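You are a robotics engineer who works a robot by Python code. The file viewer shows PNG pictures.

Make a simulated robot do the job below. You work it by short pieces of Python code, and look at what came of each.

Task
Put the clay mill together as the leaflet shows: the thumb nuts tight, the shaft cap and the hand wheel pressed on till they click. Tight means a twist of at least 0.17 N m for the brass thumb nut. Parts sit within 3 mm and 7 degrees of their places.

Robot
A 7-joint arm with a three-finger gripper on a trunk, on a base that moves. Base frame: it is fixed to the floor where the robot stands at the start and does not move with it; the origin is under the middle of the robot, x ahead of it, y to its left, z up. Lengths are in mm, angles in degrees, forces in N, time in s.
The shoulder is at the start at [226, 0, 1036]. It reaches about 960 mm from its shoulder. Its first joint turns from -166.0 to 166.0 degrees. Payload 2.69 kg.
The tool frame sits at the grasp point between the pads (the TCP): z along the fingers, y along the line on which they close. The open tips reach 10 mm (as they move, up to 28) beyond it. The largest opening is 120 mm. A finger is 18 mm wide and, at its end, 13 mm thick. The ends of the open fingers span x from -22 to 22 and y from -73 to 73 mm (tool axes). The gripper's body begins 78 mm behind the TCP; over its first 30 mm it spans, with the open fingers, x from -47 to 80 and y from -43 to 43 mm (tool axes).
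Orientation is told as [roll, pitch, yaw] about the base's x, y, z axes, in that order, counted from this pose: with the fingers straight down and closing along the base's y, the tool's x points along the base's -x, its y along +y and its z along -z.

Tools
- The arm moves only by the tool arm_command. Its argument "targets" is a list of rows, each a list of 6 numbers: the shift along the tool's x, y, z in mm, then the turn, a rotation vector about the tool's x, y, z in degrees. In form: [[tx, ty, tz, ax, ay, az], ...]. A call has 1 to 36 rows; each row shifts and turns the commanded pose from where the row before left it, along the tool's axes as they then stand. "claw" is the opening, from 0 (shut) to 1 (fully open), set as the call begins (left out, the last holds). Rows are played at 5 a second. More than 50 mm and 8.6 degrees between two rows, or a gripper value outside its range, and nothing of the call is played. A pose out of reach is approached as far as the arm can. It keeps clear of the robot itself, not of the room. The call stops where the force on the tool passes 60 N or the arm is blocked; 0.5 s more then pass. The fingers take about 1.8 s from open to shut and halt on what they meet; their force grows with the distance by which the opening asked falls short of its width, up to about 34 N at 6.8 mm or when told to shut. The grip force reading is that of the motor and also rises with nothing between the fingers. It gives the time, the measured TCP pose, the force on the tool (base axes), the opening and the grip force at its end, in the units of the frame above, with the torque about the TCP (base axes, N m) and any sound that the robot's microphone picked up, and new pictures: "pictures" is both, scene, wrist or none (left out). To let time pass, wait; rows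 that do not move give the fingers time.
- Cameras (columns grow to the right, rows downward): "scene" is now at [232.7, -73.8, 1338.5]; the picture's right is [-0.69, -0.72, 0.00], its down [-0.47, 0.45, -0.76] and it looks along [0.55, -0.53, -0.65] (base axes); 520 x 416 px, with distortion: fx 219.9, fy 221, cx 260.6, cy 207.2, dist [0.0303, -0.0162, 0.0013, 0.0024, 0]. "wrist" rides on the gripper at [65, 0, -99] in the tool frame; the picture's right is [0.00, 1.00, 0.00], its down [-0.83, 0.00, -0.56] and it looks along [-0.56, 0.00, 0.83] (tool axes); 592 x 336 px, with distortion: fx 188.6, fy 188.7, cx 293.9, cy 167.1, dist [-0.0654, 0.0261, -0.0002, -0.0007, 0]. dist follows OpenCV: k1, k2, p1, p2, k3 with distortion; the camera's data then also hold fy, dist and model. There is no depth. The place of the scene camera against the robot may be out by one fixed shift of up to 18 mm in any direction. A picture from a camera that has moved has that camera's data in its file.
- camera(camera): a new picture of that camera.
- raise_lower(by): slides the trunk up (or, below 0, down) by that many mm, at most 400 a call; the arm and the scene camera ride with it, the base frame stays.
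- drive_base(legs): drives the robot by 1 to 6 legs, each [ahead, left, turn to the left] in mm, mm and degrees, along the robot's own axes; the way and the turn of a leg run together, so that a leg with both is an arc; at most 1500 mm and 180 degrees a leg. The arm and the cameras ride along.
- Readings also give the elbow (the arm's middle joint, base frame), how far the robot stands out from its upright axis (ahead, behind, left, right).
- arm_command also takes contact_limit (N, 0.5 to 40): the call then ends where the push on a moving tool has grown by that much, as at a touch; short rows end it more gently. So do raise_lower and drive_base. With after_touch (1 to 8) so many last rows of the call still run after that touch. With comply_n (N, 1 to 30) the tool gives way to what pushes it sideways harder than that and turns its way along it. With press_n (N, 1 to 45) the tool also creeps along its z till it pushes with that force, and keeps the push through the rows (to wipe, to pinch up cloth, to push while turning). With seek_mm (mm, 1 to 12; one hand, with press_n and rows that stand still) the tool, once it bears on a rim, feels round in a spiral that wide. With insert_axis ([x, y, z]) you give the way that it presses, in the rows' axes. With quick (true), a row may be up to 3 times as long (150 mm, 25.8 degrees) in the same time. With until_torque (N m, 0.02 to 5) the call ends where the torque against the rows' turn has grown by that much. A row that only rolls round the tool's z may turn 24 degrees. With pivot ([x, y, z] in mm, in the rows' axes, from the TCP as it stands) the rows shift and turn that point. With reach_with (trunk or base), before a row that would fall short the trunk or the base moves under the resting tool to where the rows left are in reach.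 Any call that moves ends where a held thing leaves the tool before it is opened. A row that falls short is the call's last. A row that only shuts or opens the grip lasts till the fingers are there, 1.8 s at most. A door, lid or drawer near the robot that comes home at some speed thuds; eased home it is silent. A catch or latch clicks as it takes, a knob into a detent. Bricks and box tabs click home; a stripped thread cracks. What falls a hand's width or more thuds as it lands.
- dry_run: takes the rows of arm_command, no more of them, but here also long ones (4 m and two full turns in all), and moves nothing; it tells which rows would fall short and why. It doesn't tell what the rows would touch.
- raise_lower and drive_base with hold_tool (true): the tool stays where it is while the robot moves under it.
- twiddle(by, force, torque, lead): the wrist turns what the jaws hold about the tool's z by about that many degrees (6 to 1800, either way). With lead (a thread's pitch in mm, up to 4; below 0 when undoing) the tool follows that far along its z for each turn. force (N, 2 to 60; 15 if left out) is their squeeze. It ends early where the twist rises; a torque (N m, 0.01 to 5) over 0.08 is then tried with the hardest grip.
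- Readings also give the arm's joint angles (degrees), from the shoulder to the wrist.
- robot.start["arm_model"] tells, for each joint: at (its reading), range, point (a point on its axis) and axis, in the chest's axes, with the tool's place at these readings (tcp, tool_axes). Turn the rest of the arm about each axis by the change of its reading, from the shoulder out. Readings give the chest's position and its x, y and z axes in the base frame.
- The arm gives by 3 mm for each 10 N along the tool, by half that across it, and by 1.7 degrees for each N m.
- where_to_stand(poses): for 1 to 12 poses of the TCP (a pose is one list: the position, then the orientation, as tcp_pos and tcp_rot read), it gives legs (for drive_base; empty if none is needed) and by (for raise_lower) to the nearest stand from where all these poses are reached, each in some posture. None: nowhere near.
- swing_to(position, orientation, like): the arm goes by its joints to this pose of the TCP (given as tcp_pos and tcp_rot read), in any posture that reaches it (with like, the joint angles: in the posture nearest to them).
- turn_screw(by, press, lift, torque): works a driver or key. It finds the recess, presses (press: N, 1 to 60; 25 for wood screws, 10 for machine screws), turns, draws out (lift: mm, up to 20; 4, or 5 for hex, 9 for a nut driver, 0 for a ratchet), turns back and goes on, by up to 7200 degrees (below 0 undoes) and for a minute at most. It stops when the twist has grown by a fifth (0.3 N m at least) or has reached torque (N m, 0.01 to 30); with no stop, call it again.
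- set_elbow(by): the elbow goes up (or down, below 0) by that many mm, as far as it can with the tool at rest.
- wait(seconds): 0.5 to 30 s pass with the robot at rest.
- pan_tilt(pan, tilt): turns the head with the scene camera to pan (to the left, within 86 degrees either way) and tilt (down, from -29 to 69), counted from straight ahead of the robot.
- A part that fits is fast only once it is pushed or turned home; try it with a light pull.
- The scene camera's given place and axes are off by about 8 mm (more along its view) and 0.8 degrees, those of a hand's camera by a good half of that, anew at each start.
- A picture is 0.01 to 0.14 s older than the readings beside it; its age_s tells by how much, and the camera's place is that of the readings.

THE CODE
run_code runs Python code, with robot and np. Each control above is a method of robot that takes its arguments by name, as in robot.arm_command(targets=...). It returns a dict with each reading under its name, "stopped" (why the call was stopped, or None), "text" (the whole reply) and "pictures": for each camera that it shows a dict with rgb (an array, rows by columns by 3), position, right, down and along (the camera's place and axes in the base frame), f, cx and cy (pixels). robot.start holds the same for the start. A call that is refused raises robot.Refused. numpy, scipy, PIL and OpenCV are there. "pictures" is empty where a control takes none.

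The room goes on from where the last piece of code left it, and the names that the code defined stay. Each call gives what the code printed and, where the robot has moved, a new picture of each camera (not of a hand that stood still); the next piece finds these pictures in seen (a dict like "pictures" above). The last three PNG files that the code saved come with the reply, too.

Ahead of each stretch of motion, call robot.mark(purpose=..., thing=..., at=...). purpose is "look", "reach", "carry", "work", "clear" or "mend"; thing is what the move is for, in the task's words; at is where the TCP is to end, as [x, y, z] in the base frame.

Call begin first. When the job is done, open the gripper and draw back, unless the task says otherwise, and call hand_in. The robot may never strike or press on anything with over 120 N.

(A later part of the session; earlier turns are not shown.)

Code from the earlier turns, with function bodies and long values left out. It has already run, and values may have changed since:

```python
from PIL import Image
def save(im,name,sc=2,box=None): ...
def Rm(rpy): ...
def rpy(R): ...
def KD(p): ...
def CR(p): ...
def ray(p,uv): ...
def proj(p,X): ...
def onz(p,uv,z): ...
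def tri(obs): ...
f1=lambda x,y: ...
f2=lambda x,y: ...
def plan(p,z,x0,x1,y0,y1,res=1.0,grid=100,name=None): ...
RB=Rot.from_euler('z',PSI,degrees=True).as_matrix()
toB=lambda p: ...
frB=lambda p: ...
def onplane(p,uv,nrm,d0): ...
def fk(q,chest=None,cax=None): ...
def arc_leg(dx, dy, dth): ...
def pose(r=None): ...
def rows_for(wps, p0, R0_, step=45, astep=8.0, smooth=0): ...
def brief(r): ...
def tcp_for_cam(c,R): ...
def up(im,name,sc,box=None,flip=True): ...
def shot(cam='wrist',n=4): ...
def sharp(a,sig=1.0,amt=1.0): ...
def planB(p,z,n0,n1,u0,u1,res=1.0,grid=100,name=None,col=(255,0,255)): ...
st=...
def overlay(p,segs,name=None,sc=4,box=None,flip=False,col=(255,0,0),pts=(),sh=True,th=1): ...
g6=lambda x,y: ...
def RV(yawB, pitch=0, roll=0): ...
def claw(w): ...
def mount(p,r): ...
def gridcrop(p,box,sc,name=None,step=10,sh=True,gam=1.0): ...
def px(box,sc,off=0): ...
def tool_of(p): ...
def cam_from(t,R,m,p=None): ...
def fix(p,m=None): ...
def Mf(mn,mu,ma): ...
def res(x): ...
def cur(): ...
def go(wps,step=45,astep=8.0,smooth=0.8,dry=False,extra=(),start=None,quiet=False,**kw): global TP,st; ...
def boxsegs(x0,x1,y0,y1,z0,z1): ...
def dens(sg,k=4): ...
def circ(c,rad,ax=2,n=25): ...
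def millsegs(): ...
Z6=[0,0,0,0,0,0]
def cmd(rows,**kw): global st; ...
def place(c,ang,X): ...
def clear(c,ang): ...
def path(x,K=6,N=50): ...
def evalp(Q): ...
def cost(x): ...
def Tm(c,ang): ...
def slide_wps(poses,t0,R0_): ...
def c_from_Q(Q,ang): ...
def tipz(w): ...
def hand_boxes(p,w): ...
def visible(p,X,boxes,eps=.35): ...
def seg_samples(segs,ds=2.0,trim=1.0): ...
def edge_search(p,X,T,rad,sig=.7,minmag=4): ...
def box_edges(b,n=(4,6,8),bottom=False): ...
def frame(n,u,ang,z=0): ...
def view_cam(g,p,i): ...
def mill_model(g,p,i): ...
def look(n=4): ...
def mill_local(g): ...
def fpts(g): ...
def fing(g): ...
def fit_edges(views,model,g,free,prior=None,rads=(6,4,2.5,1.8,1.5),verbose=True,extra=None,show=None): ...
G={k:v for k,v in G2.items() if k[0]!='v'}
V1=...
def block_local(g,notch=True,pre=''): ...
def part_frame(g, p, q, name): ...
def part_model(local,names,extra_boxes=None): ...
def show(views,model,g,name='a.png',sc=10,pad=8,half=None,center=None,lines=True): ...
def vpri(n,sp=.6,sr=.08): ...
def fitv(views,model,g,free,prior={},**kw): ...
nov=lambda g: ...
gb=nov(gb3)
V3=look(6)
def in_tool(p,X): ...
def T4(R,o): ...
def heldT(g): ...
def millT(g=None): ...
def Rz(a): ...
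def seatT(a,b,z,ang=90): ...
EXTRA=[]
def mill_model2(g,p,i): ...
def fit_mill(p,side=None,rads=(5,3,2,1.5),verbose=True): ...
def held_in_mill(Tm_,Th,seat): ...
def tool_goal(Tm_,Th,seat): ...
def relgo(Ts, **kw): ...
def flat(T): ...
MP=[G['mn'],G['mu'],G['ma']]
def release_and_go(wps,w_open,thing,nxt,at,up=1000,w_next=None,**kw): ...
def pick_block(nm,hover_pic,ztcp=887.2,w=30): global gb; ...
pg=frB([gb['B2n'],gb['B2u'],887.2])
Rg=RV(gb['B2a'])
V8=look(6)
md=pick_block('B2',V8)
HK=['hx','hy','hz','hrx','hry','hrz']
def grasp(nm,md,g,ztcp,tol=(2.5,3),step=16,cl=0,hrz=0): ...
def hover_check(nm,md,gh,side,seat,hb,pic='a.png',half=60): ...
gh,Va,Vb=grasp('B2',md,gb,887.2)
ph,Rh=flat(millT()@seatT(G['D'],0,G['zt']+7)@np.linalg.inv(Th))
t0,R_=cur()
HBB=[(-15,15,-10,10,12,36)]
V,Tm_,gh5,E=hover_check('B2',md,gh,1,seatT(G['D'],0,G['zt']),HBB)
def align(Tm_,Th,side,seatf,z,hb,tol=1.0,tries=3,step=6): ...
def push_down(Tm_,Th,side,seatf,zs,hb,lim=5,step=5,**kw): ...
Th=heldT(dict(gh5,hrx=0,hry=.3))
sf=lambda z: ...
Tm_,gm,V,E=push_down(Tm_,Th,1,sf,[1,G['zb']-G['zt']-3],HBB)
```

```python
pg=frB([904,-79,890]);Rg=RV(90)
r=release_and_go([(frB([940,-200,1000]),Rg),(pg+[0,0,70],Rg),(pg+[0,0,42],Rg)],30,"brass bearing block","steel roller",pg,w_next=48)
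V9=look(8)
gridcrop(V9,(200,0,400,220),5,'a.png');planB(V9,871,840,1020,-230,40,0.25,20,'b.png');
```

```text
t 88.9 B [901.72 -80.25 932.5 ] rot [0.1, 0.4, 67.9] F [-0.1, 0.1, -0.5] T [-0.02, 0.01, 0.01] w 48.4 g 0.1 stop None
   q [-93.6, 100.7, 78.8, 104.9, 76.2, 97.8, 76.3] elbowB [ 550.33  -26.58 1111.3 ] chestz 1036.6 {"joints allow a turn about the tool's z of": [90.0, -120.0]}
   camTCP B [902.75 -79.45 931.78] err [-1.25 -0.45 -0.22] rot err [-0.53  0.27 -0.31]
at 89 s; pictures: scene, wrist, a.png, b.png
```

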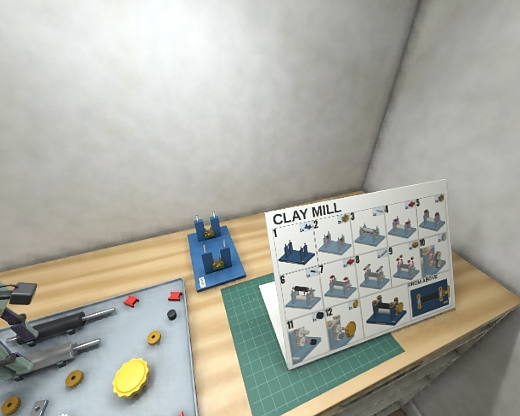

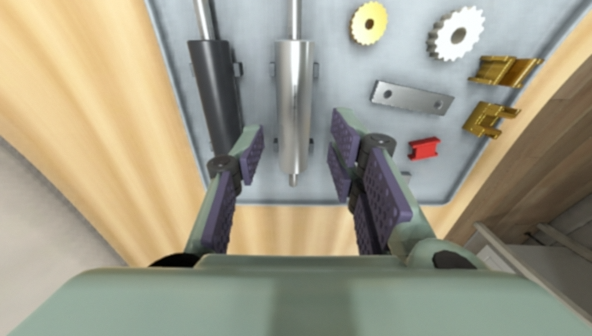

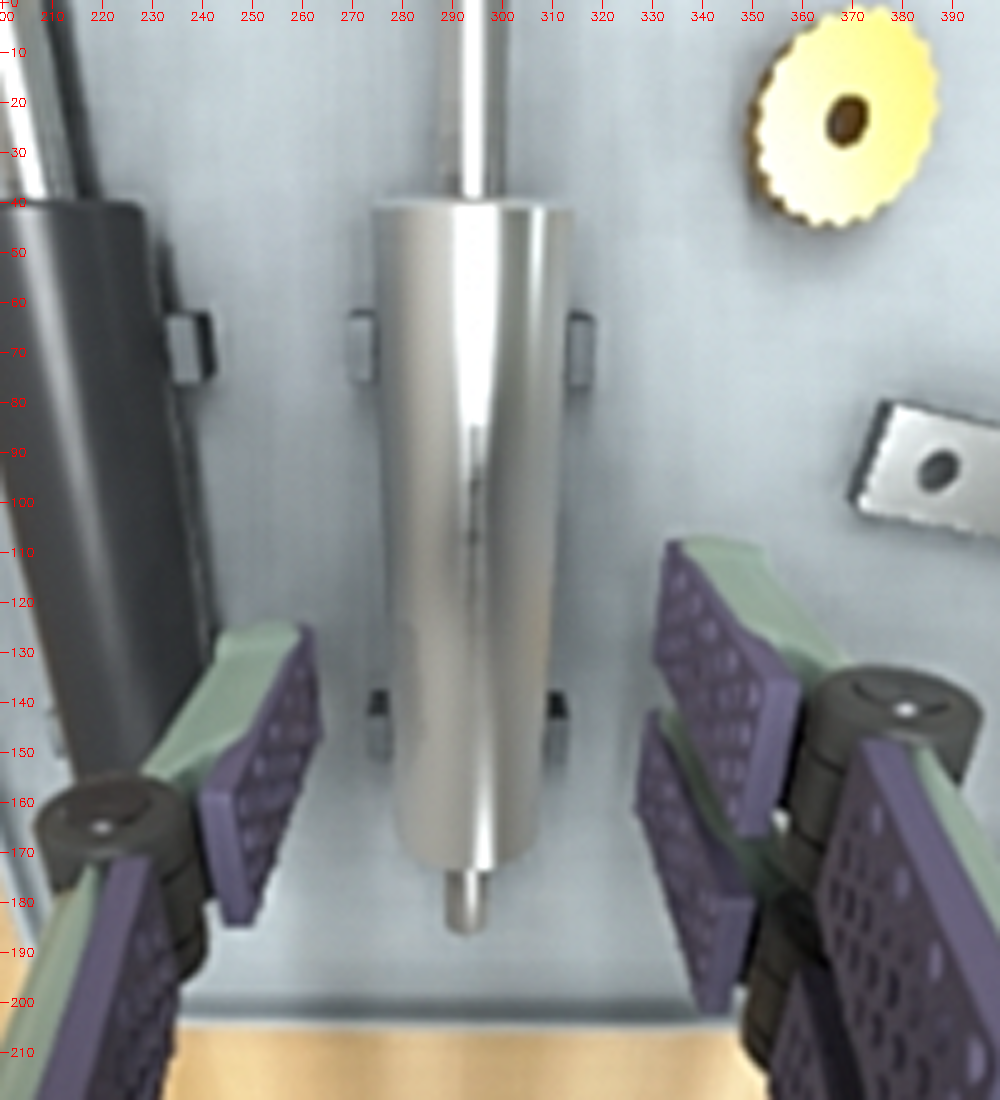

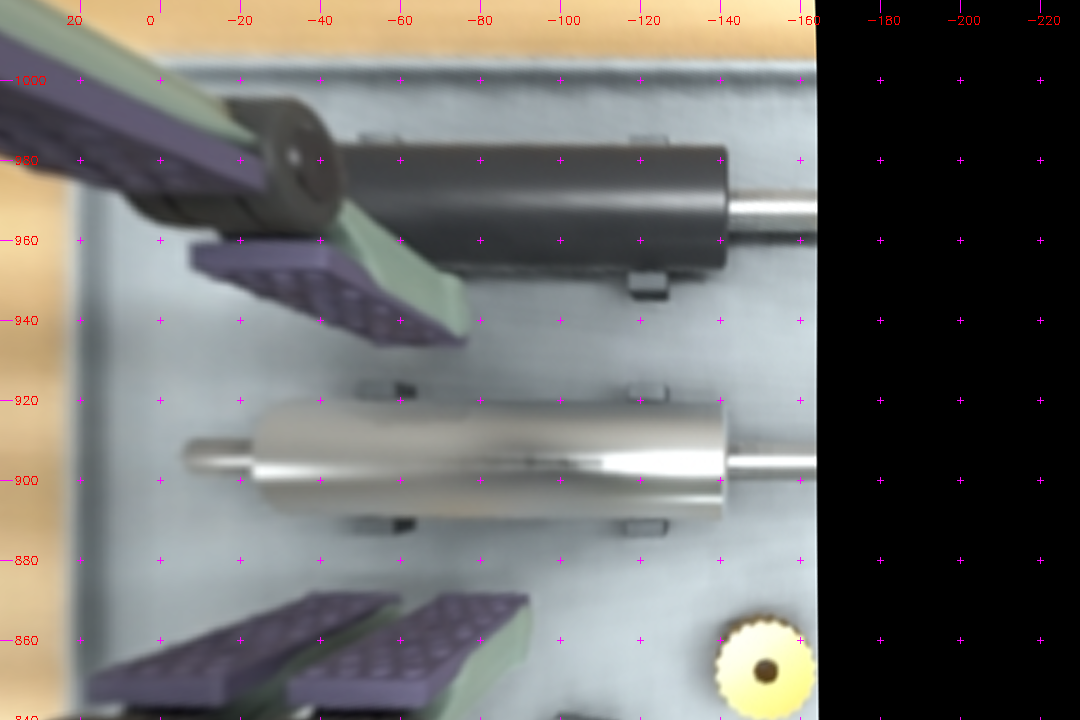

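```python
def visible(p,X,boxes,eps=.35):
    o=p['position'];vis=np.ones(len(X),bool)
    for R,t,b in boxes:
        ol=(o-t)@R;d=(X-o)@R;d=np.where(np.abs(d)<1e-9,1e-9,d)
        if len(b)==6:
            lo=np.array(b[0::2],float);hi=np.array(b[1::2],float);lo,hi=np.minimum(lo,hi)+eps,np.maximum(lo,hi)-eps
            t1=(lo-ol)/d;t2=(hi-ol)/d;tn=np.minimum(t1,t2).max(1);tf=np.maximum(t1,t2).min(1)
        else:
            ax,lo,hi,rad=b;ij=[k for k in range(3) if k!=ax]
            t1=(lo+eps-ol[ax])/d[:,ax];t2=(hi-eps-ol[ax])/d[:,ax]
            A=(d[:,ij]**2).sum(1);Bq=d[:,ij]@ol[ij];Cq=(ol[ij]**2).sum()-(rad-eps)**2;dis=Bq**2-A*Cq;sq=np.sqrt(np.maximum(dis,0))
            tn=np.maximum(np.minimum(t1,t2),(-Bq-sq)/A);tf=np.where(dis>0,np.minimum(np.maximum(t1,t2),(-Bq+sq)/A),-1)
        vis&=~((tn<tf)&(tn<1)&(tf>0))
    return vis
def cyl_samples(cyls,cam):
    # cyls: (axis,lo,hi,r,n_side,n_lo,n_hi[,centre]); cam: camera in the part's frame
    X=[];T=[]
    for c in cyls:
        ax,lo,hi,rad,ns,nl,nh=c[:7];c0=np.array(c[7] if len(c)>7 else [0,0,0],float);i,j=[k for k in range(3) if k!=ax];cm=cam-c0
        if ns:
            ph=np.arctan2(cm[j],cm[i]);da=np.arccos(min(1,rad/max(np.hypot(cm[i],cm[j]),1e-6)))
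            for a in (ph-da,ph+da):
                P=np.zeros((ns,3));P[:,ax]=np.linspace(lo+1.2,hi-1.2,ns);P[:,i]=rad*np.cos(a);P[:,j]=rad*np.sin(a);X.append(P+c0);T.append(np.repeat([np.eye(3)[ax]],ns,0))
        for z,n in ((lo,nl),(hi,nh)):
            if n:
                a=(np.arange(n)+.5)/n*2*np.pi;P=np.zeros((n,3));P[:,ax]=z;P[:,i]=rad*np.cos(a);P[:,j]=rad*np.sin(a);D=np.zeros((n,3));D[:,i]=-np.sin(a);D[:,j]=np.cos(a);X.append(P+c0);T.append(D)
    return np.vstack(X),np.vstack(T)
def round_model(local,names):
    def model(g,p,i):
        q=view_cam(g,p,i);Xs=[];Ts=[];B=hand_boxes(q,p['w'])+list(p.get('occ',[]))
        for nm in names:
            R,o=part_frame(g,p,q,nm);cy,occ,*rest=local(g,nm);X,T=cyl_samples(cy,(q['position']-o)@R)
            if rest: X2,T2=seg_samples(rest[0],trim=.9);X=np.vstack([X,X2]);T=np.vstack([T,T2])
            Xs.append(X@R.T+o);Ts.append(T@R.T);B+=[(R,o,b) for b in occ]
        return q,np.vstack(Xs),np.vstack(Ts),B
    return model
# a roller's frame: like the tool's yaw convention, the long shaft points along local -x
def roller_local(g,nm):
    L,r_,rs=g['rL'],g[nm+'r'],g['rs']
    cy=[(0,-L,L,r_,40,40,40),(0,-L-g[nm+'l'],-L,rs,12,12,0),(0,L,L+g['rS'],rs,6,0,12)]
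    return cy,[c[:4] for c in cy]
gr=dict(rL=55,rs=4.2,rS=22,S1r=14.5,S2r=14.5,S1l=46,S2l=64,S1n=905,S1u=-86,S1a=90,S1z=869,S2n=968.5,S2u=-86,S2a=90,S2z=869,ztray=853.7)
mr=round_model(roller_local,['S1','S2']);mr1=round_model(roller_local,['S1']);mr2=round_model(roller_local,['S2'])
vs=[V9,V1,V3,V8]
gr2=fitv(vs,mr,gr,[k for k in gr if k!='ztray'],prior=dict(rL=3.,rs=1.,rS=3.,S1r=1.5,S2r=1.5,S1l=4.,S2l=4.,S1z=3.,S2z=3.),rads=(3,2.2,1.5,1.3))
ims=[show([v],mr,gr2 if k==0 else nov(gr2),None,half=h,center=c) for k,(v,h,c) in enumerate(zip(vs,(100,110,110,100),((260,100),(480,110),(490,110),(350,200))))]
Image.fromarray(np.hstack(ims[:2])).save('a.png');Image.fromarray(np.hstack(ims[2:])).save('b.png')
```

```text
n 584 med|r| 0.18 rL=54.51(0.27) rs=4.91(0.06) rS=23.71(0.46) S1r=14.93(0.08) S2r=14.61(0.08) S1l=47.41(0.35) S2l=63.72(0.63) S1n=904.97(0.35) S1u=-85.75(0.72) S1a=89.64(0.07) S1z=868.69(0.69) S2n=968.41(0.47) S2u=-87.13(0.72) S2a=89.64(0.08) S2z=869.17(0.69)
at 89 s; pictures: a.png, b.png
```

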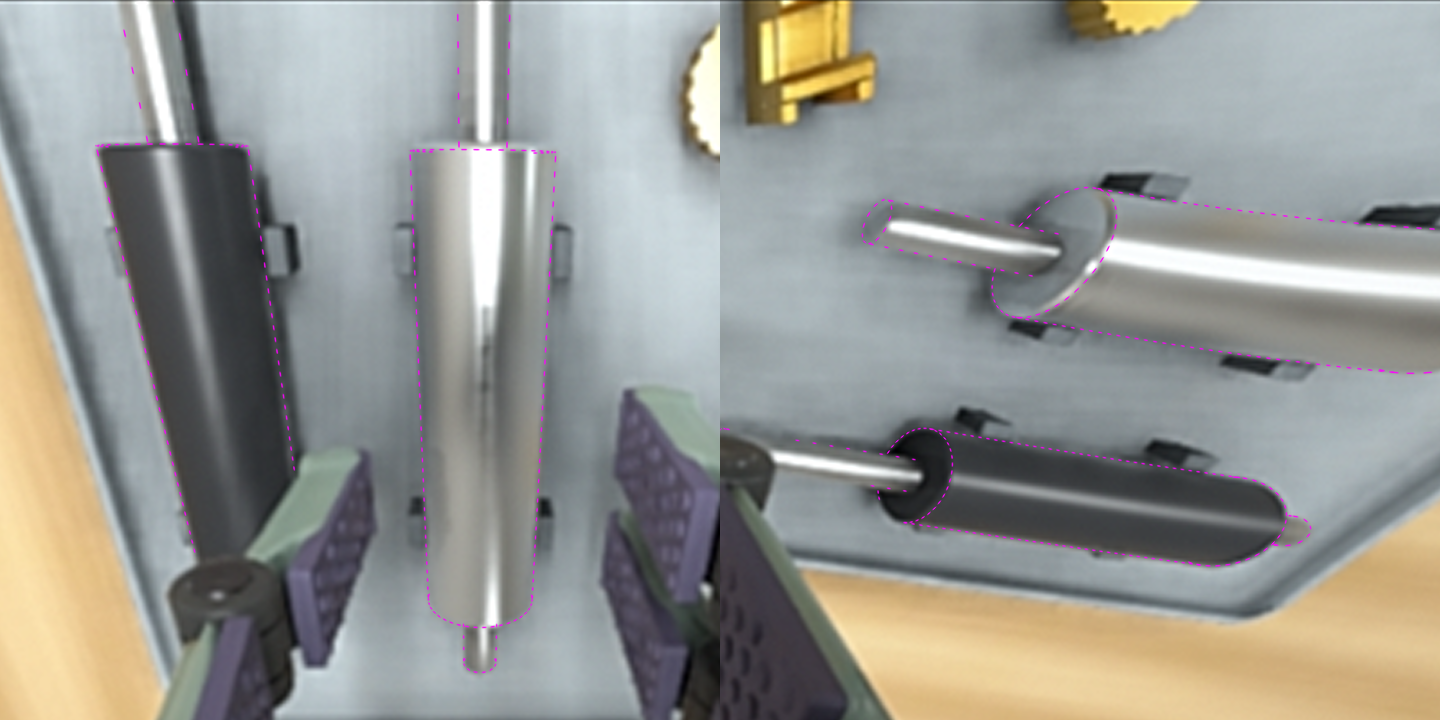

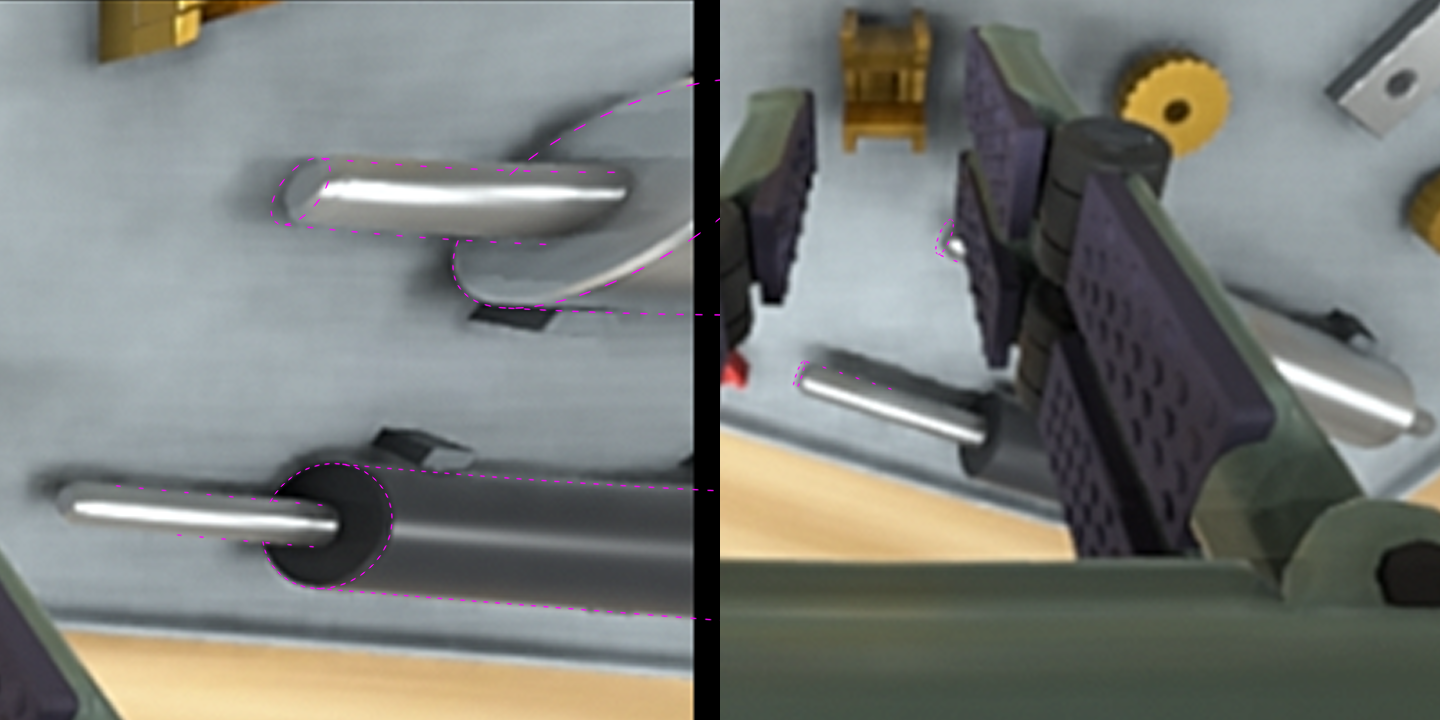

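```python
gr=nov(gr2);gr=fit_edges([V9],mr1,gr,['S1n','S1u','S1a'],rads=(1.5,))
robot.mark(purpose="reach",thing="steel roller",at=list(frB([gr['S1n'],gr['S1u'],888])))
gh,Va,Vb=grasp('S1',mr1,gr,888,tol=(4,3.5),hrz=180)
show([Vb],mr1,gh,'b.png',half=110,center=(297,110))
Th=heldT(dict(gh,hrx=0))
sf=lambda z:seatT(0,0,z,180)
ph,Rh=flat(millT()@sf(G['zt']+12)@np.linalg.inv(Th));print(toB(ph),rpy(Rh))
t0,R_=cur()
wps=[(t0+[0,0,50],R_),(frB([960,-220,1000]),RV(62)),(frB([1045,-400,1012]),RV(8)),(ph+[0,0,38],Rh),(ph,Rh)]
go(wps,dry=True)
```

```text
n 129 med|r| 0.20 S1n=905.44(0.07) S1u=-85.86(0.12) S1a=89.61(0.10)
t 91.0 B [906.24 -87.16 888.3 ] rot [-0.1, 0.0, 67.8] F [0.0, -0.5, 0.0] T [-0.01, -0.03, 0.03] w 48.4 g 0.1 stop None
   q [-93.4, 97.9, 82.8, 107.8, 80.4, 94.2, 74.3] elbowB [ 550.18  -25.67 1088.1 ] chestz 1036.6 {"joints allow a turn about the tool's z of": [90.0, -190.0]}
   camTCP B [906.65 -86.51 888.57] err [ 1.22 -0.65  0.57] rot err [ 0.04 -0.16  0.06]
n 108 med|r| 0.23 S1n=905.88(0.07) S1u=-85.85(0.10) S1a=89.47(0.09)
part in tool [-0.62  0.82 19.88] fit 0.28
t 92.2 B [906.04 -87.46 888.5 ] rot [0.3, -0.3, 67.8] F [-1.1, 0.1, -0.2] T [0.02, 0.02, 0.01] w 29.6 g 33.8 stop None
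   q [-93.1, 98.0, 83.0, 107.6, 80.3, 94.5, 74.3] elbowB [ 553.2   -24.34 1092.8 ] chestz 1036.6 {'mean force': [-1.49, 0.26, 0.2], "joints allow a turn about the tool's z of": [90.0, -190.0]}
n 100 med|r| 0.23 hx=-0.97(0.09) hy=-0.17(0.08) hz=19.64(0.31) hrx=0.00(0.70) hry=0.49(0.31) hrz=179.91(0.10)
[1064.56 -447.73  969.96] [  0.     0.   -21.71]
13 rows every row is in reach
at 92 s; pictures: scene, wrist, b.png
```

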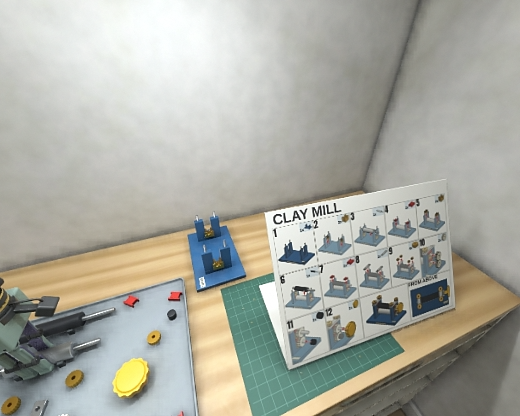

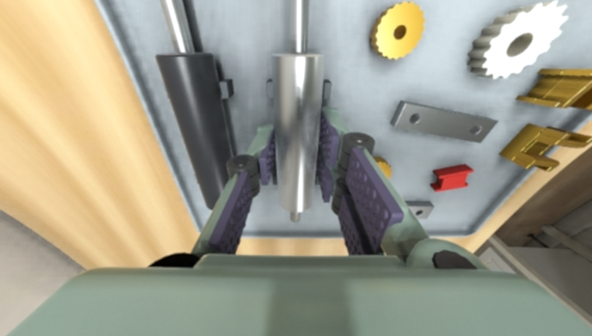

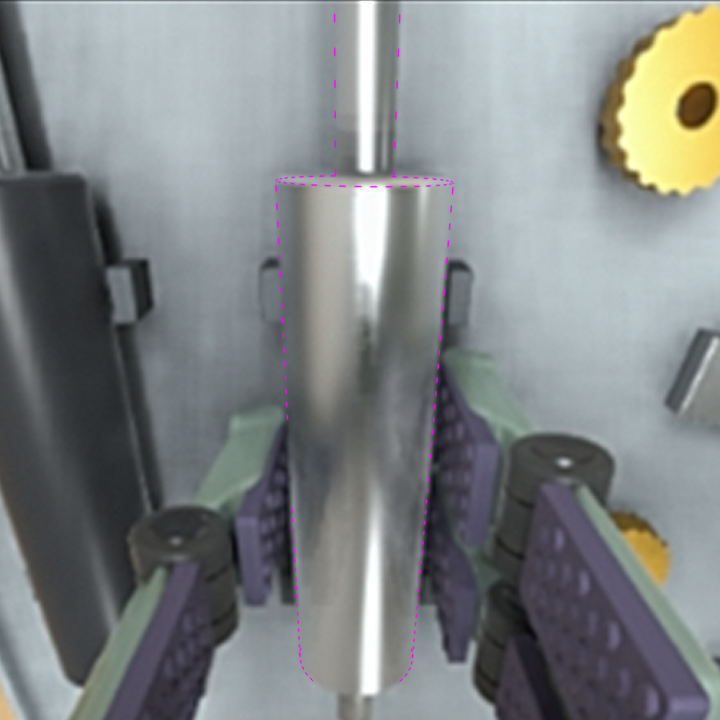

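```python
robot.mark(purpose="carry",thing="steel roller",at=list(ph-[0,0,60]))
r=go(wps,smooth=.6)
HBR=[(-56,56,-16,16,4,36),(-80,105,-6,6,14,26)]
EXTRA[:]=[(sa*G['D']-9.7,sa*G['D']+9.7,-14.2,14.2,G['zb'],G['zb']+22) for sa in (-1,1)]
V,Tm_,gh5,E=hover_check('S1',mr1,gh,None,sf(0),HBR,half=110)
```

```text
t 95.5 B [1065.21 -448.85  970.8 ] rot [0.2, -0.2, -21.5] F [0.6, 0.5, -2.3] T [-0.01, 0.01, -0.01] w 29.6 g 34.1 stop None
   q [-39.3, 103.1, 78.4, 89.2, 77.1, 101.5, 126.3] elbowB [ 826.67 -188.12 1128.9 ] chestz 1036.6 {"joints allow a turn about the tool's z of": [40.0, -300.0]}
   camTCP B [1066.03 -448.99  970.77] err [ 1.47 -1.26  0.8 ] rot err [ 0.14 -0.17  0.2 ]
n 133 med|r| 0.28 mn=1064.21(0.08) mu=-448.31(0.17) ma=-179.70(0.08) v0_2=-1.47(0.22)
n 111 med|r| 0.22 hx=-0.94(0.08) hy=-0.27(0.06) hz=19.28(0.25) hrx=0.00(0.50) hry=0.21(0.29) hrz=179.91(0.07)
held part vs seat: xyz [  2.81  -0.89 950.02] rot [0.22 0.06 0.11]
at 95 s; pictures: scene, wrist, a.png
```

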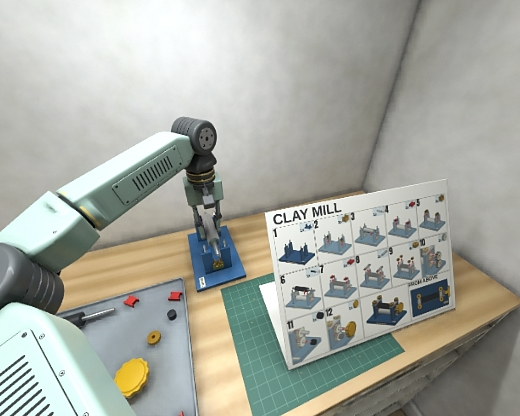

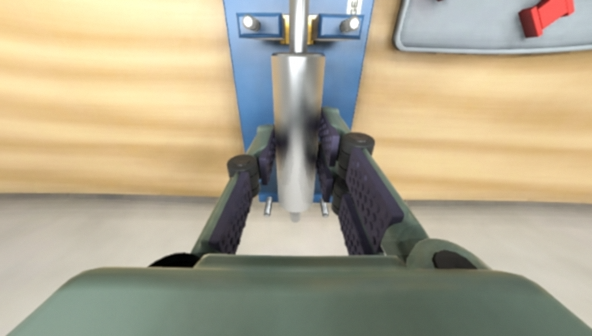

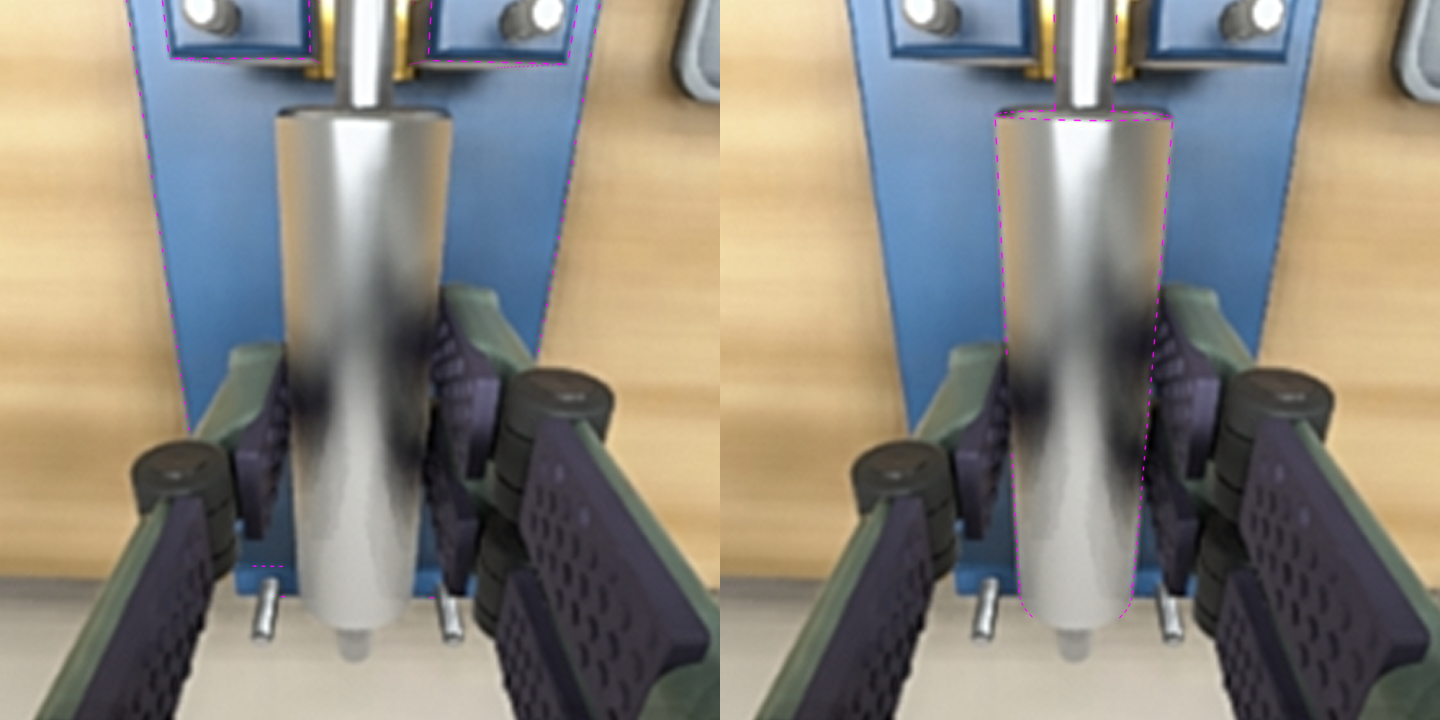

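```python
Th=heldT(gh5)
Tm_,gm,V,E=align(Tm_,Th,None,sf,916,HBR,tol=1.4,step=8)
show([V],mill_model2,gm,'a.png',half=110,center=(297,110))
Tm_,gm,V,E=push_down(Tm_,Th,None,sf,[912,885],HBR)
show([V],mill_model2,gm,'b.png',half=130,center=(297,130));
```

```text
held part vs seat: xyz [ -2.88  -0.31 914.6 ] rot [-0.06  0.06  0.01]
held part vs seat: xyz [  1.37  -0.63 915.95] rot [ 0.23 -0.03  0.26]
t 99.8 B [1063.88 -446.9   910.9 ] rot [0.2, -0.1, -21.9] F [0.2, -1.3, -1.7] T [0.01, 0.09, 0.02] w 29.6 g 33.9 stop stopped in row 7: the force on the tool changed by as much as was asked; the commanded pose now lies on the row's line, as far along as the tool got
   q [-40.7, 98.8, 82.3, 93.5, 81.0, 97.1, 125.3] elbowB [ 823.92 -177.59 1094.7 ] chestz 1036.4 {"joints allow a turn about the tool's z of": [40.0, -300.0], 'stopped in row 7': "the force on the tool changed by as much as was asked; the commanded pose now lies on the row's line, as far along as the tool got"}
   camTCP B [1063.09 -445.46  910.84] err [-0.7   1.06  6.78] rot err [ 0.11 -0.2  -0.21]
held part vs seat: xyz [ -1.28   0.25 891.31] rot [ 0.1   0.04 -1.2 ]
at 100 s; pictures: scene, wrist, a.png, b.png
```

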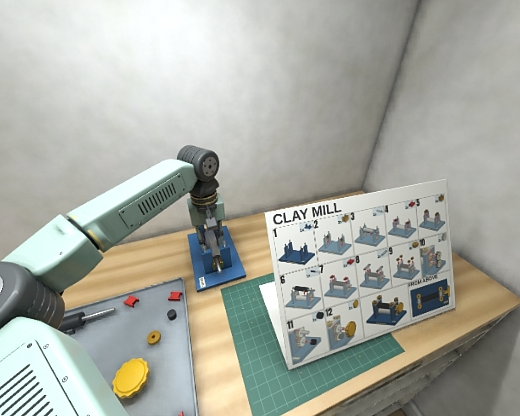

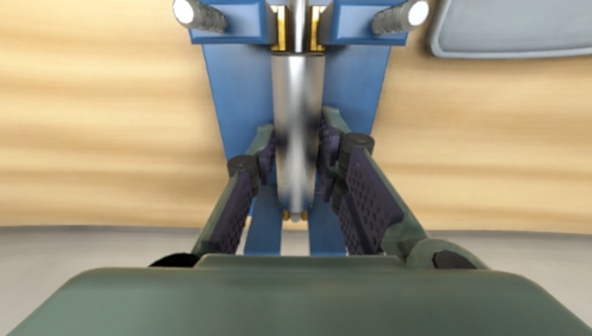

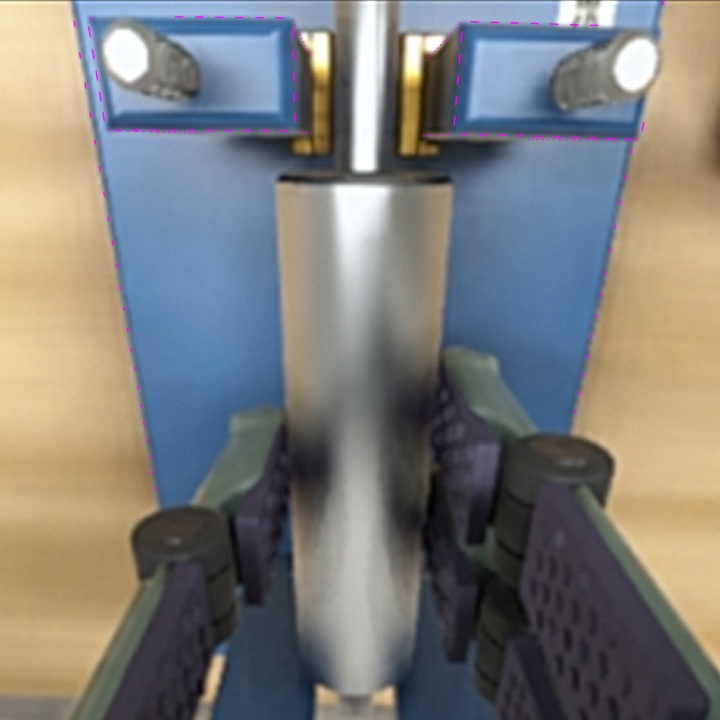

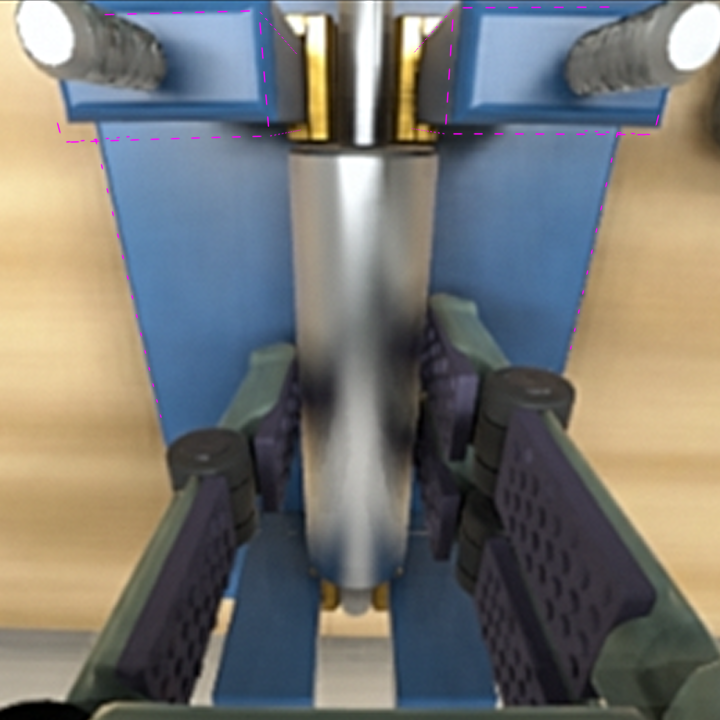

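```python
def score(p,model,g):
    q,X,T,bx=model(g,p,0);vis=visible(q,X,bx);uv,n,w=edge_search(q,X,T,1.2);r_=((np.atleast_2d(proj(q,X))-uv)*n).sum(1)
    return float((w*vis*np.exp(-.5*(r_/.5)**2)).sum())
def fit_mill(p,side=None,rads=(3,2,1.5),verbose=True,span=3):
    g=dict(G);pr={f'v0_{k}':(0,s_) for k,s_ in zip((2,3,4),(.6,.12,.12))};g.update({k:0. for k in pr})
    cand=[(score(p,mill_model2,dict(g,mn=g['mn']+a,mu=g['mu']+b)),a,b) for a in np.arange(-span,span+.1,.75) for b in np.arange(-span,span+.1,.75)]
    cand.sort(reverse=True);best=None
    for _,a,b in cand[:3]:
        gg=fit_edges([p],mill_model2,dict(g,mn=g['mn']+a,mu=g['mu']+b),['mn','mu','ma']+list(pr),prior=dict(pr,ma=(G['ma'],.3)),rads=rads[1:],verbose=False)
        sc_=score(p,mill_model2,gg)
        if best is None or sc_>best[0]: best=(sc_,gg)
    g=best[1]
    if side:
        g['side']=side;g=fit_edges([p],mill_model2,g,['mn','mu'],prior=dict(mn=.3,mu=.3),rads=(1.2,),verbose=False)
    print('mill fit %.0f: %.2f %.2f %.2f dz %.2f'%(best[0],g['mn'],g['mu'],g['ma'],g['v0_2']))
    q=view_cam(g,p,0);return np.linalg.inv(T4(q['R'],q['t']))@millT(g),g
Tm_,gm=fit_mill(V);E=held_in_mill(Tm_,Th,sf(0))
show([V],mill_model2,gm,'b.png',half=130,center=(297,130));
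```

```text
mill fit 99: 1064.07 -446.06 -179.68 dz -0.40
held part vs seat: xyz [  0.01   0.4  891.17] rot [ 0.21  0.08 -0.18]
at 100 s; pictures: b.png
```

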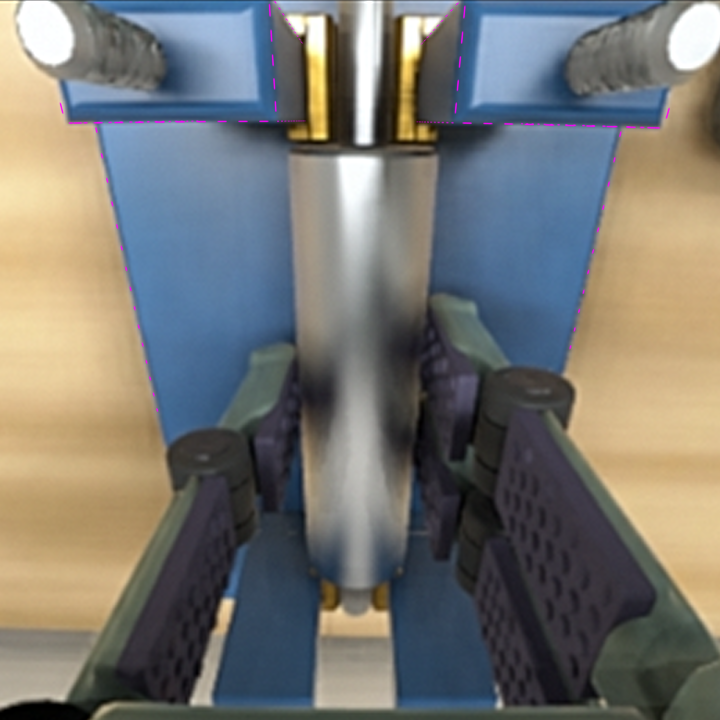

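```python
pg=frB([958,-332,886]);Rg=RV(70)
r=release_and_go([(frB([990,-365,995]),RV(50)),(pg+[0,0,55],Rg),(pg+[0,0,24],Rg)],44,"steel roller","red keeper",pg,w_next=28)
V10=look(8)
gridcrop(V10,(240,70,360,170),9,'a.png')
ims=[np.hstack([planB(v,z,920,1020,-380,-300,0.25,20) for v in (V1,V3,V10,V8)]) for z in (858,863)]
Image.fromarray(np.vstack(ims)).save('b.png')
```

```text
t 104.2 B [ 956.95 -333.07  909.9 ] rot [-0.5, 0.1, 47.9] F [-0.6, -0.3, 0.1] T [-0.02, -0.02, 0.03] w 28.0 g 0.0 stop None
   q [-67.2, 103.4, 81.4, 116.4, 74.3, 91.1, 59.0] elbowB [ 702.9   -75.05 1127.8 ] chestz 1036.6 {"joints allow a turn about the tool's z of": [110.0, -240.0]}
   camTCP B [ 958.52 -331.99  910.49] err [0.52 0.01 0.49] rot err [-0.49 -0.19  0.01]
at 104 s; pictures: scene, wrist, a.png, b.png
```

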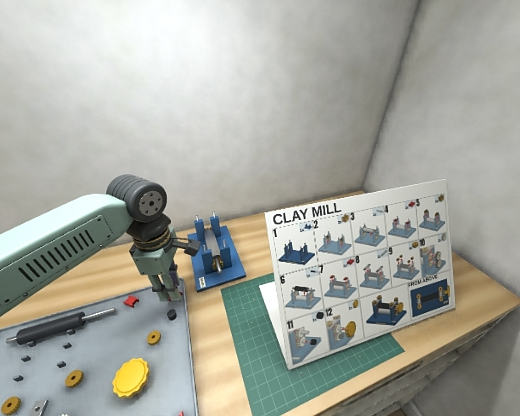

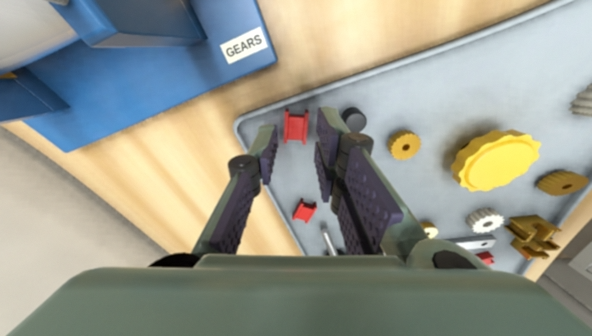

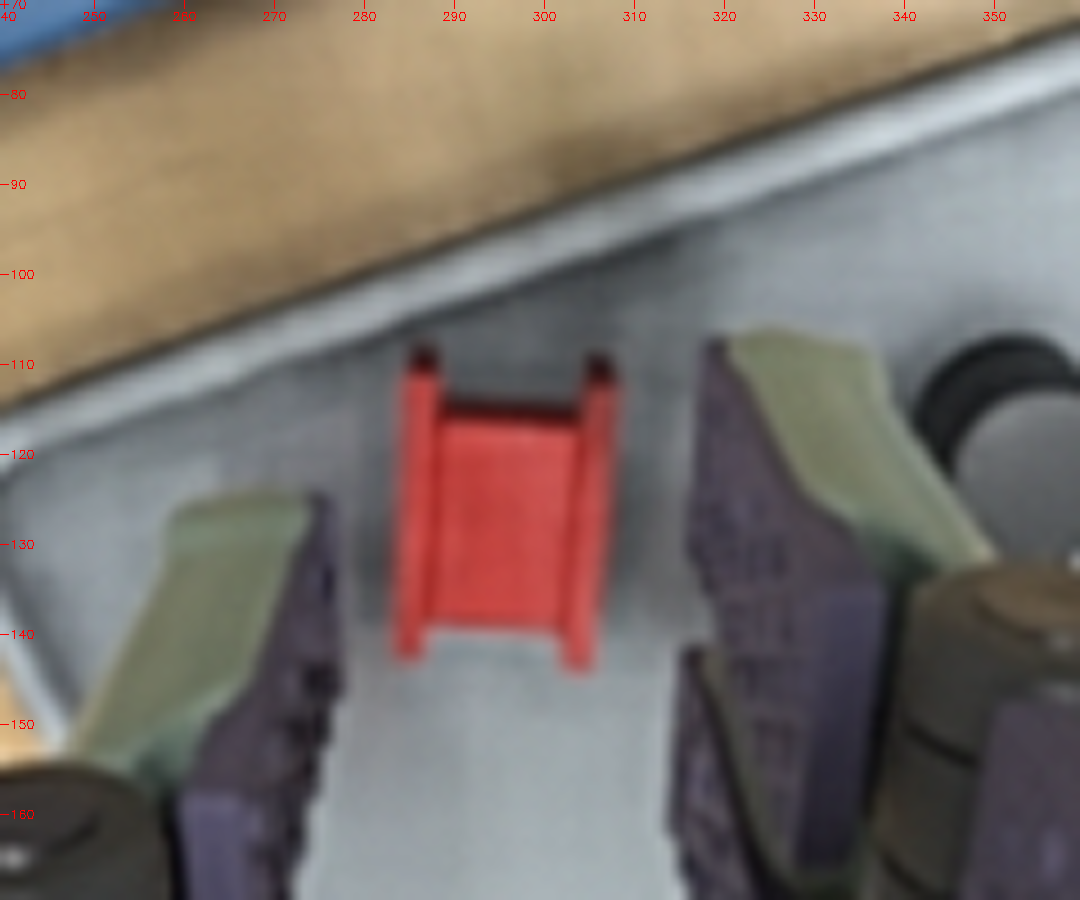

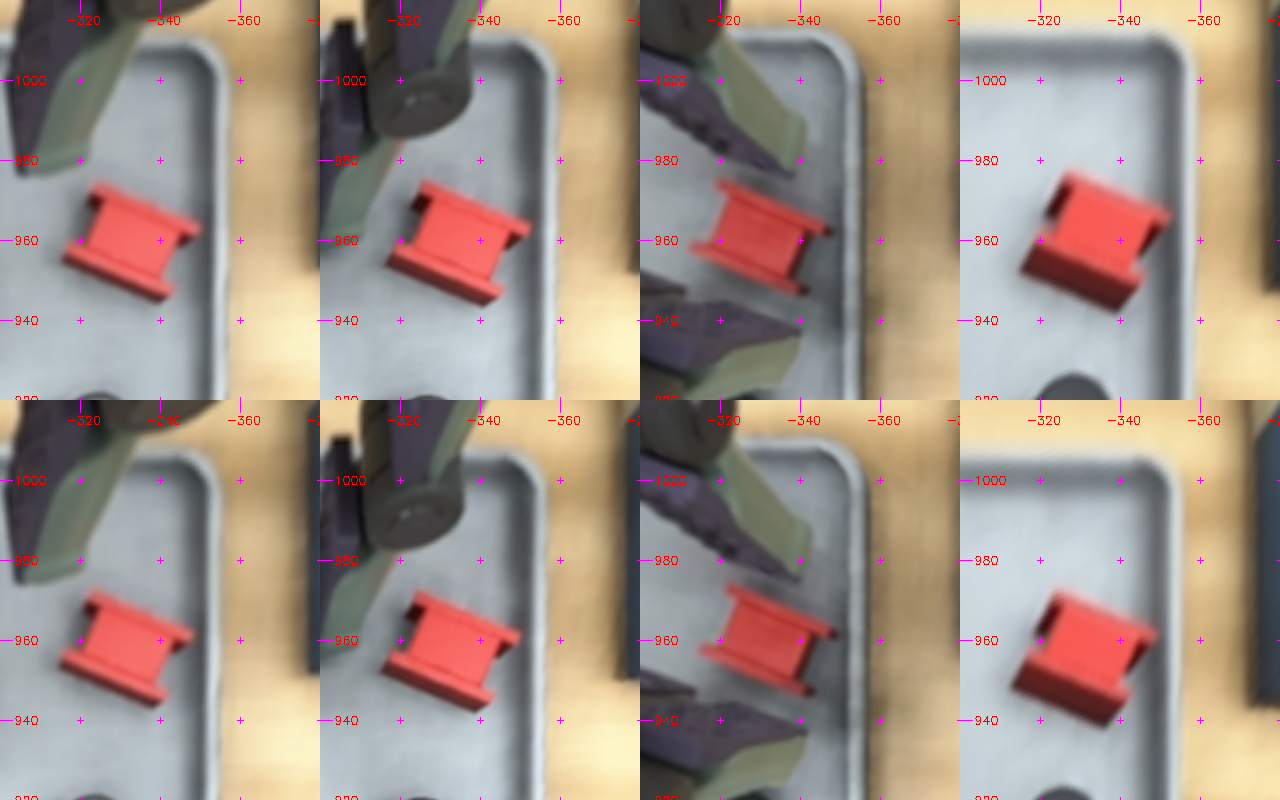

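```python
keeper_local=lambda g:block_local(g,notch=False,pre='k')
gk=dict(kLf=13.8,kLc=10,kTi=6.4,kTo=9.5,kH=9,ztray=853.7,R2n=960,R2u=-332,R2a=68,R1n=981,R1u=-236,R1a=45)
mk2=part_model(keeper_local,['R2'])
gk2=fitv([V10,V1,V3,V8],mk2,gk,['R2n','R2u','R2a','ztray','kLf','kLc','kTi','kTo','kH'],prior=dict(ztray=(853.7,.8),kLf=1.,kLc=1.,kTi=1.,kTo=1.,kH=3.),rads=(3,2,1.5,1.2))
show([V10,V1,V3,V8],mk2,gk2,'a.png')
gk=nov(gk2);gk=fit_edges([V10],mk2,gk,['R2n','R2u','R2a'],rads=(1.5,))
def finger_fp(n,u,yaw,w,dx=0):
    R=RB.T@RV(yaw);out=[]
    for x0,x1,sg in ((-9,9,-1),(4,22,1),(-22,-4,1)):
        out.append(np.array([(R@[x+dx,sg*y,0])[:2]+[n,u] for x,y in ((x0,w/2),(x1,w/2),(x1,w/2+13),(x0,w/2+13),(x0,w/2))]))
    return out
for f in finger_fp(gk['R2n'],gk['R2u'],gk['R2a'],27,-3): print(f[:4].round(1).tolist())
```

```text
n 403 med|r| 0.11 R2n=958.89(0.38) R2u=-332.26(0.33) R2a=66.95(0.21) ztray=854.29(0.58) kLf=13.83(0.08) kLc=10.03(0.08) kTi=6.45(0.10) kTo=9.54(0.06) kH=8.92(0.20)
n 61 med|r| 0.12 R2n=959.28(0.12) R2u=-333.40(0.23) R2a=66.66(0.44)
[[976.4, -327.7], [969.3, -344.3], [981.2, -349.4], [988.4, -332.9]]
[[946.5, -329.0], [939.4, -345.5], [927.4, -340.3], [934.5, -323.8]]
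[[956.8, -305.1], [949.7, -321.6], [937.7, -316.5], [944.8, -299.9]]
at 104 s; pictures: a.png
```

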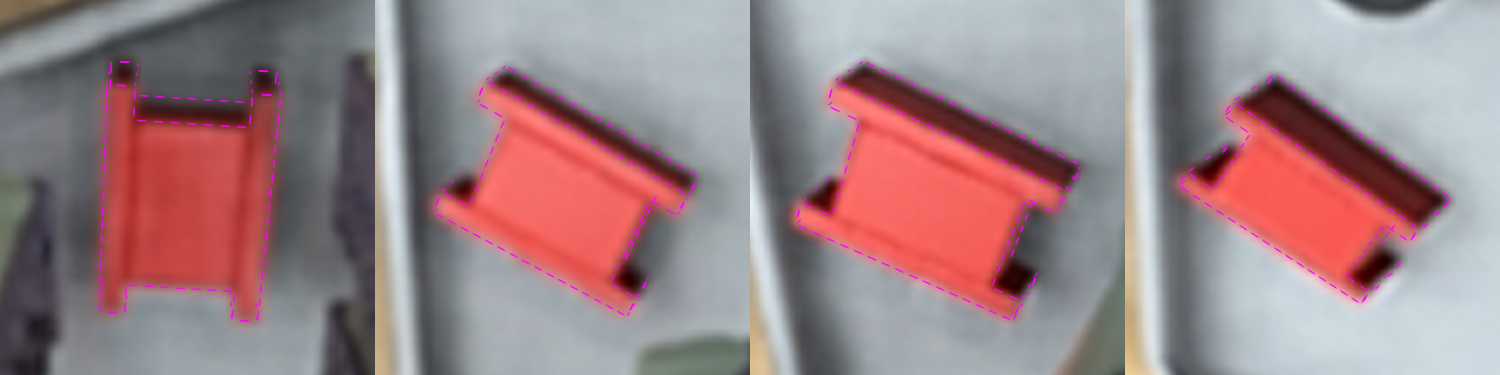

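```python
def grasp(nm,md,g,ztcp,tol=(2.5,3),step=16,cl=0,hrz=0,dx=0,yaw=None,pre=12,w=None,maxr=.45,keys=None):
    Rg=RV(g[nm+'a'] if yaw is None else yaw);pg=frB([g[nm+'n'],g[nm+'u'],ztcp])+Rg@[dx,0,0]
    go([(pg+[0,0,pre],Rg),(pg,Rg)],step=step,smooth=.3,contact_limit=5,**({'claw':claw(w)} if w else {}))
    Va=look(4);g3=fit_edges([Va],md,g,keys or [nm+'n',nm+'u',nm+'a'],rads=(4,3,2,1.5))
    loc=in_tool(Va,frB([g3[nm+'n'],g3[nm+'u'],g3.get(nm+'z',g['ztray'])]));print('part in tool',loc,'fit',round(g3['_r'],2))
    if st['stopped'] or abs(loc[0]+dx)>tol[0] or abs(loc[1])>tol[1] or g3['_r']>maxr:
        show([Va],md,g3,'a.png',pad=25);raise RuntimeError('part not where expected')
    cmd([Z6,Z6],claw=cl)
    Vb=look(4);Vb['held']=nm
    gh=dict(g,hx=loc[0],hy=0,hz=loc[2],hrx=0,hry=0,hrz=hrz)
    gh=fit_edges([Vb],md,gh,HK,prior=dict(hz=.4,hrx=.7,hry=.7,hrz=3.),rads=(3,2,1.5))
    return gh,Va,Vb
gk['ztray']=854.0
robot.mark(purpose="reach",thing="red keeper",at=list(frB([gk['R2n'],gk['R2u'],886.5])))
gh,Va,Vb=grasp('R2',mk2,gk,886.5,dx=-3,step=12)
show([Vb],mk2,gh,'b.png',half=45)
Th=heldT(dict(gh,hrx=0,hry=0))
sf=lambda z:seatT(-G['D'],0,G['zt']+z)
ph,Rh=flat(millT()@sf(7)@np.linalg.inv(Th))
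t0,R_=cur()
robot.mark(purpose="carry",thing="red keeper",at=list(ph-[0,0,45]))
r=go([(t0+[0,0,60],R_),(frB([1035,-360,1008]),RV(78)),(ph+[0,0,36],Rh),(ph,Rh)],smooth=.6)
EXTRA.append((-56,56,-15.5,15.5,875,906.5));EXTRA.append((-80,103,-5.5,5.5,886,896.5))
HBK=[(-14+gh['hx'],14+gh['hx'],-10,10,22,34)]
V,Tm_,gh5,E=hover_check('R2',mk2,gh,-1,sf(0),HBK)
```

```text
t 105.6 B [ 959.86 -329.85  886.4 ] rot [0.1, 0.1, 44.7] F [0.0, -0.2, 0.2] T [-0.08, 0.01, 0.0] w 28.0 g 0.2 stop None
   q [-66.9, 101.6, 83.9, 116.7, 76.8, 90.1, 62.4] elbowB [ 707.02  -74.04 1114.9 ] chestz 1036.6 {"joints allow a turn about the tool's z of": [110.0, -240.0]}
   camTCP B [ 960.6  -330.3   887.07] err [0.13 0.35 0.57] rot err [-0.18  0.17 -0.15]
n 97 med|r| 0.14 R2n=960.42(0.07) R2u=-332.18(0.09) R2a=66.73(0.34)
part in tool [ 1.65 -0.58 33.08] fit 0.2
t 106.8 B [ 959.86 -329.85  886.4 ] rot [0.1, 0.1, 44.7] F [-0.6, -1.2, -0.1] T [-0.01, 0.0, -0.01] w 19.1 g 34.0 stop None
   q [-66.9, 101.6, 83.9, 116.7, 76.8, 90.1, 62.4] elbowB [ 707.02  -74.04 1114.9 ] chestz 1036.6 {'mean force': [-0.04, -0.06, 0.06], "joints allow a turn about the tool's z of": [110.0, -240.0]}
n 84 med|r| 0.13 hx=1.55(0.20) hy=-0.27(0.11) hz=32.97(0.36) hrx=-0.23(0.62) hry=0.28(0.60) hrz=-0.07(0.38)
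t 108.7 B [1131.32 -446.19  979.3 ] rot [0.1, -0.3, 68.6] F [-1.4, 0.4, -0.9] T [0.02, -0.02, 0.03] w 19.1 g 33.8 stop None
   q [-31.3, 109.6, 89.0, 70.6, 71.9, 97.6, 48.3] elbowB [ 841.07 -238.71 1157.9 ] chestz 1036.6 {"joints allow a turn about the tool's z of": [120.0, -220.0]}
   camTCP B [1131.9  -444.81  981.16] err [0.65 1.31 2.86] rot err [ 0.28 -0.04  0.13]
mill fit 179: 1064.58 -447.39 -179.83 dz -1.81
n 76 med|r| 0.23 hx=1.58(0.17) hy=-0.37(0.11) hz=32.96(0.28) hrx=-0.21(0.48) hry=0.24(0.46) hrz=-0.35(0.43)
held part vs seat: xyz [-1.03  1.82  8.05] rot [-0.32  0.64 -0.13]
at 109 s; pictures: scene, wrist, b.png, a.png
```

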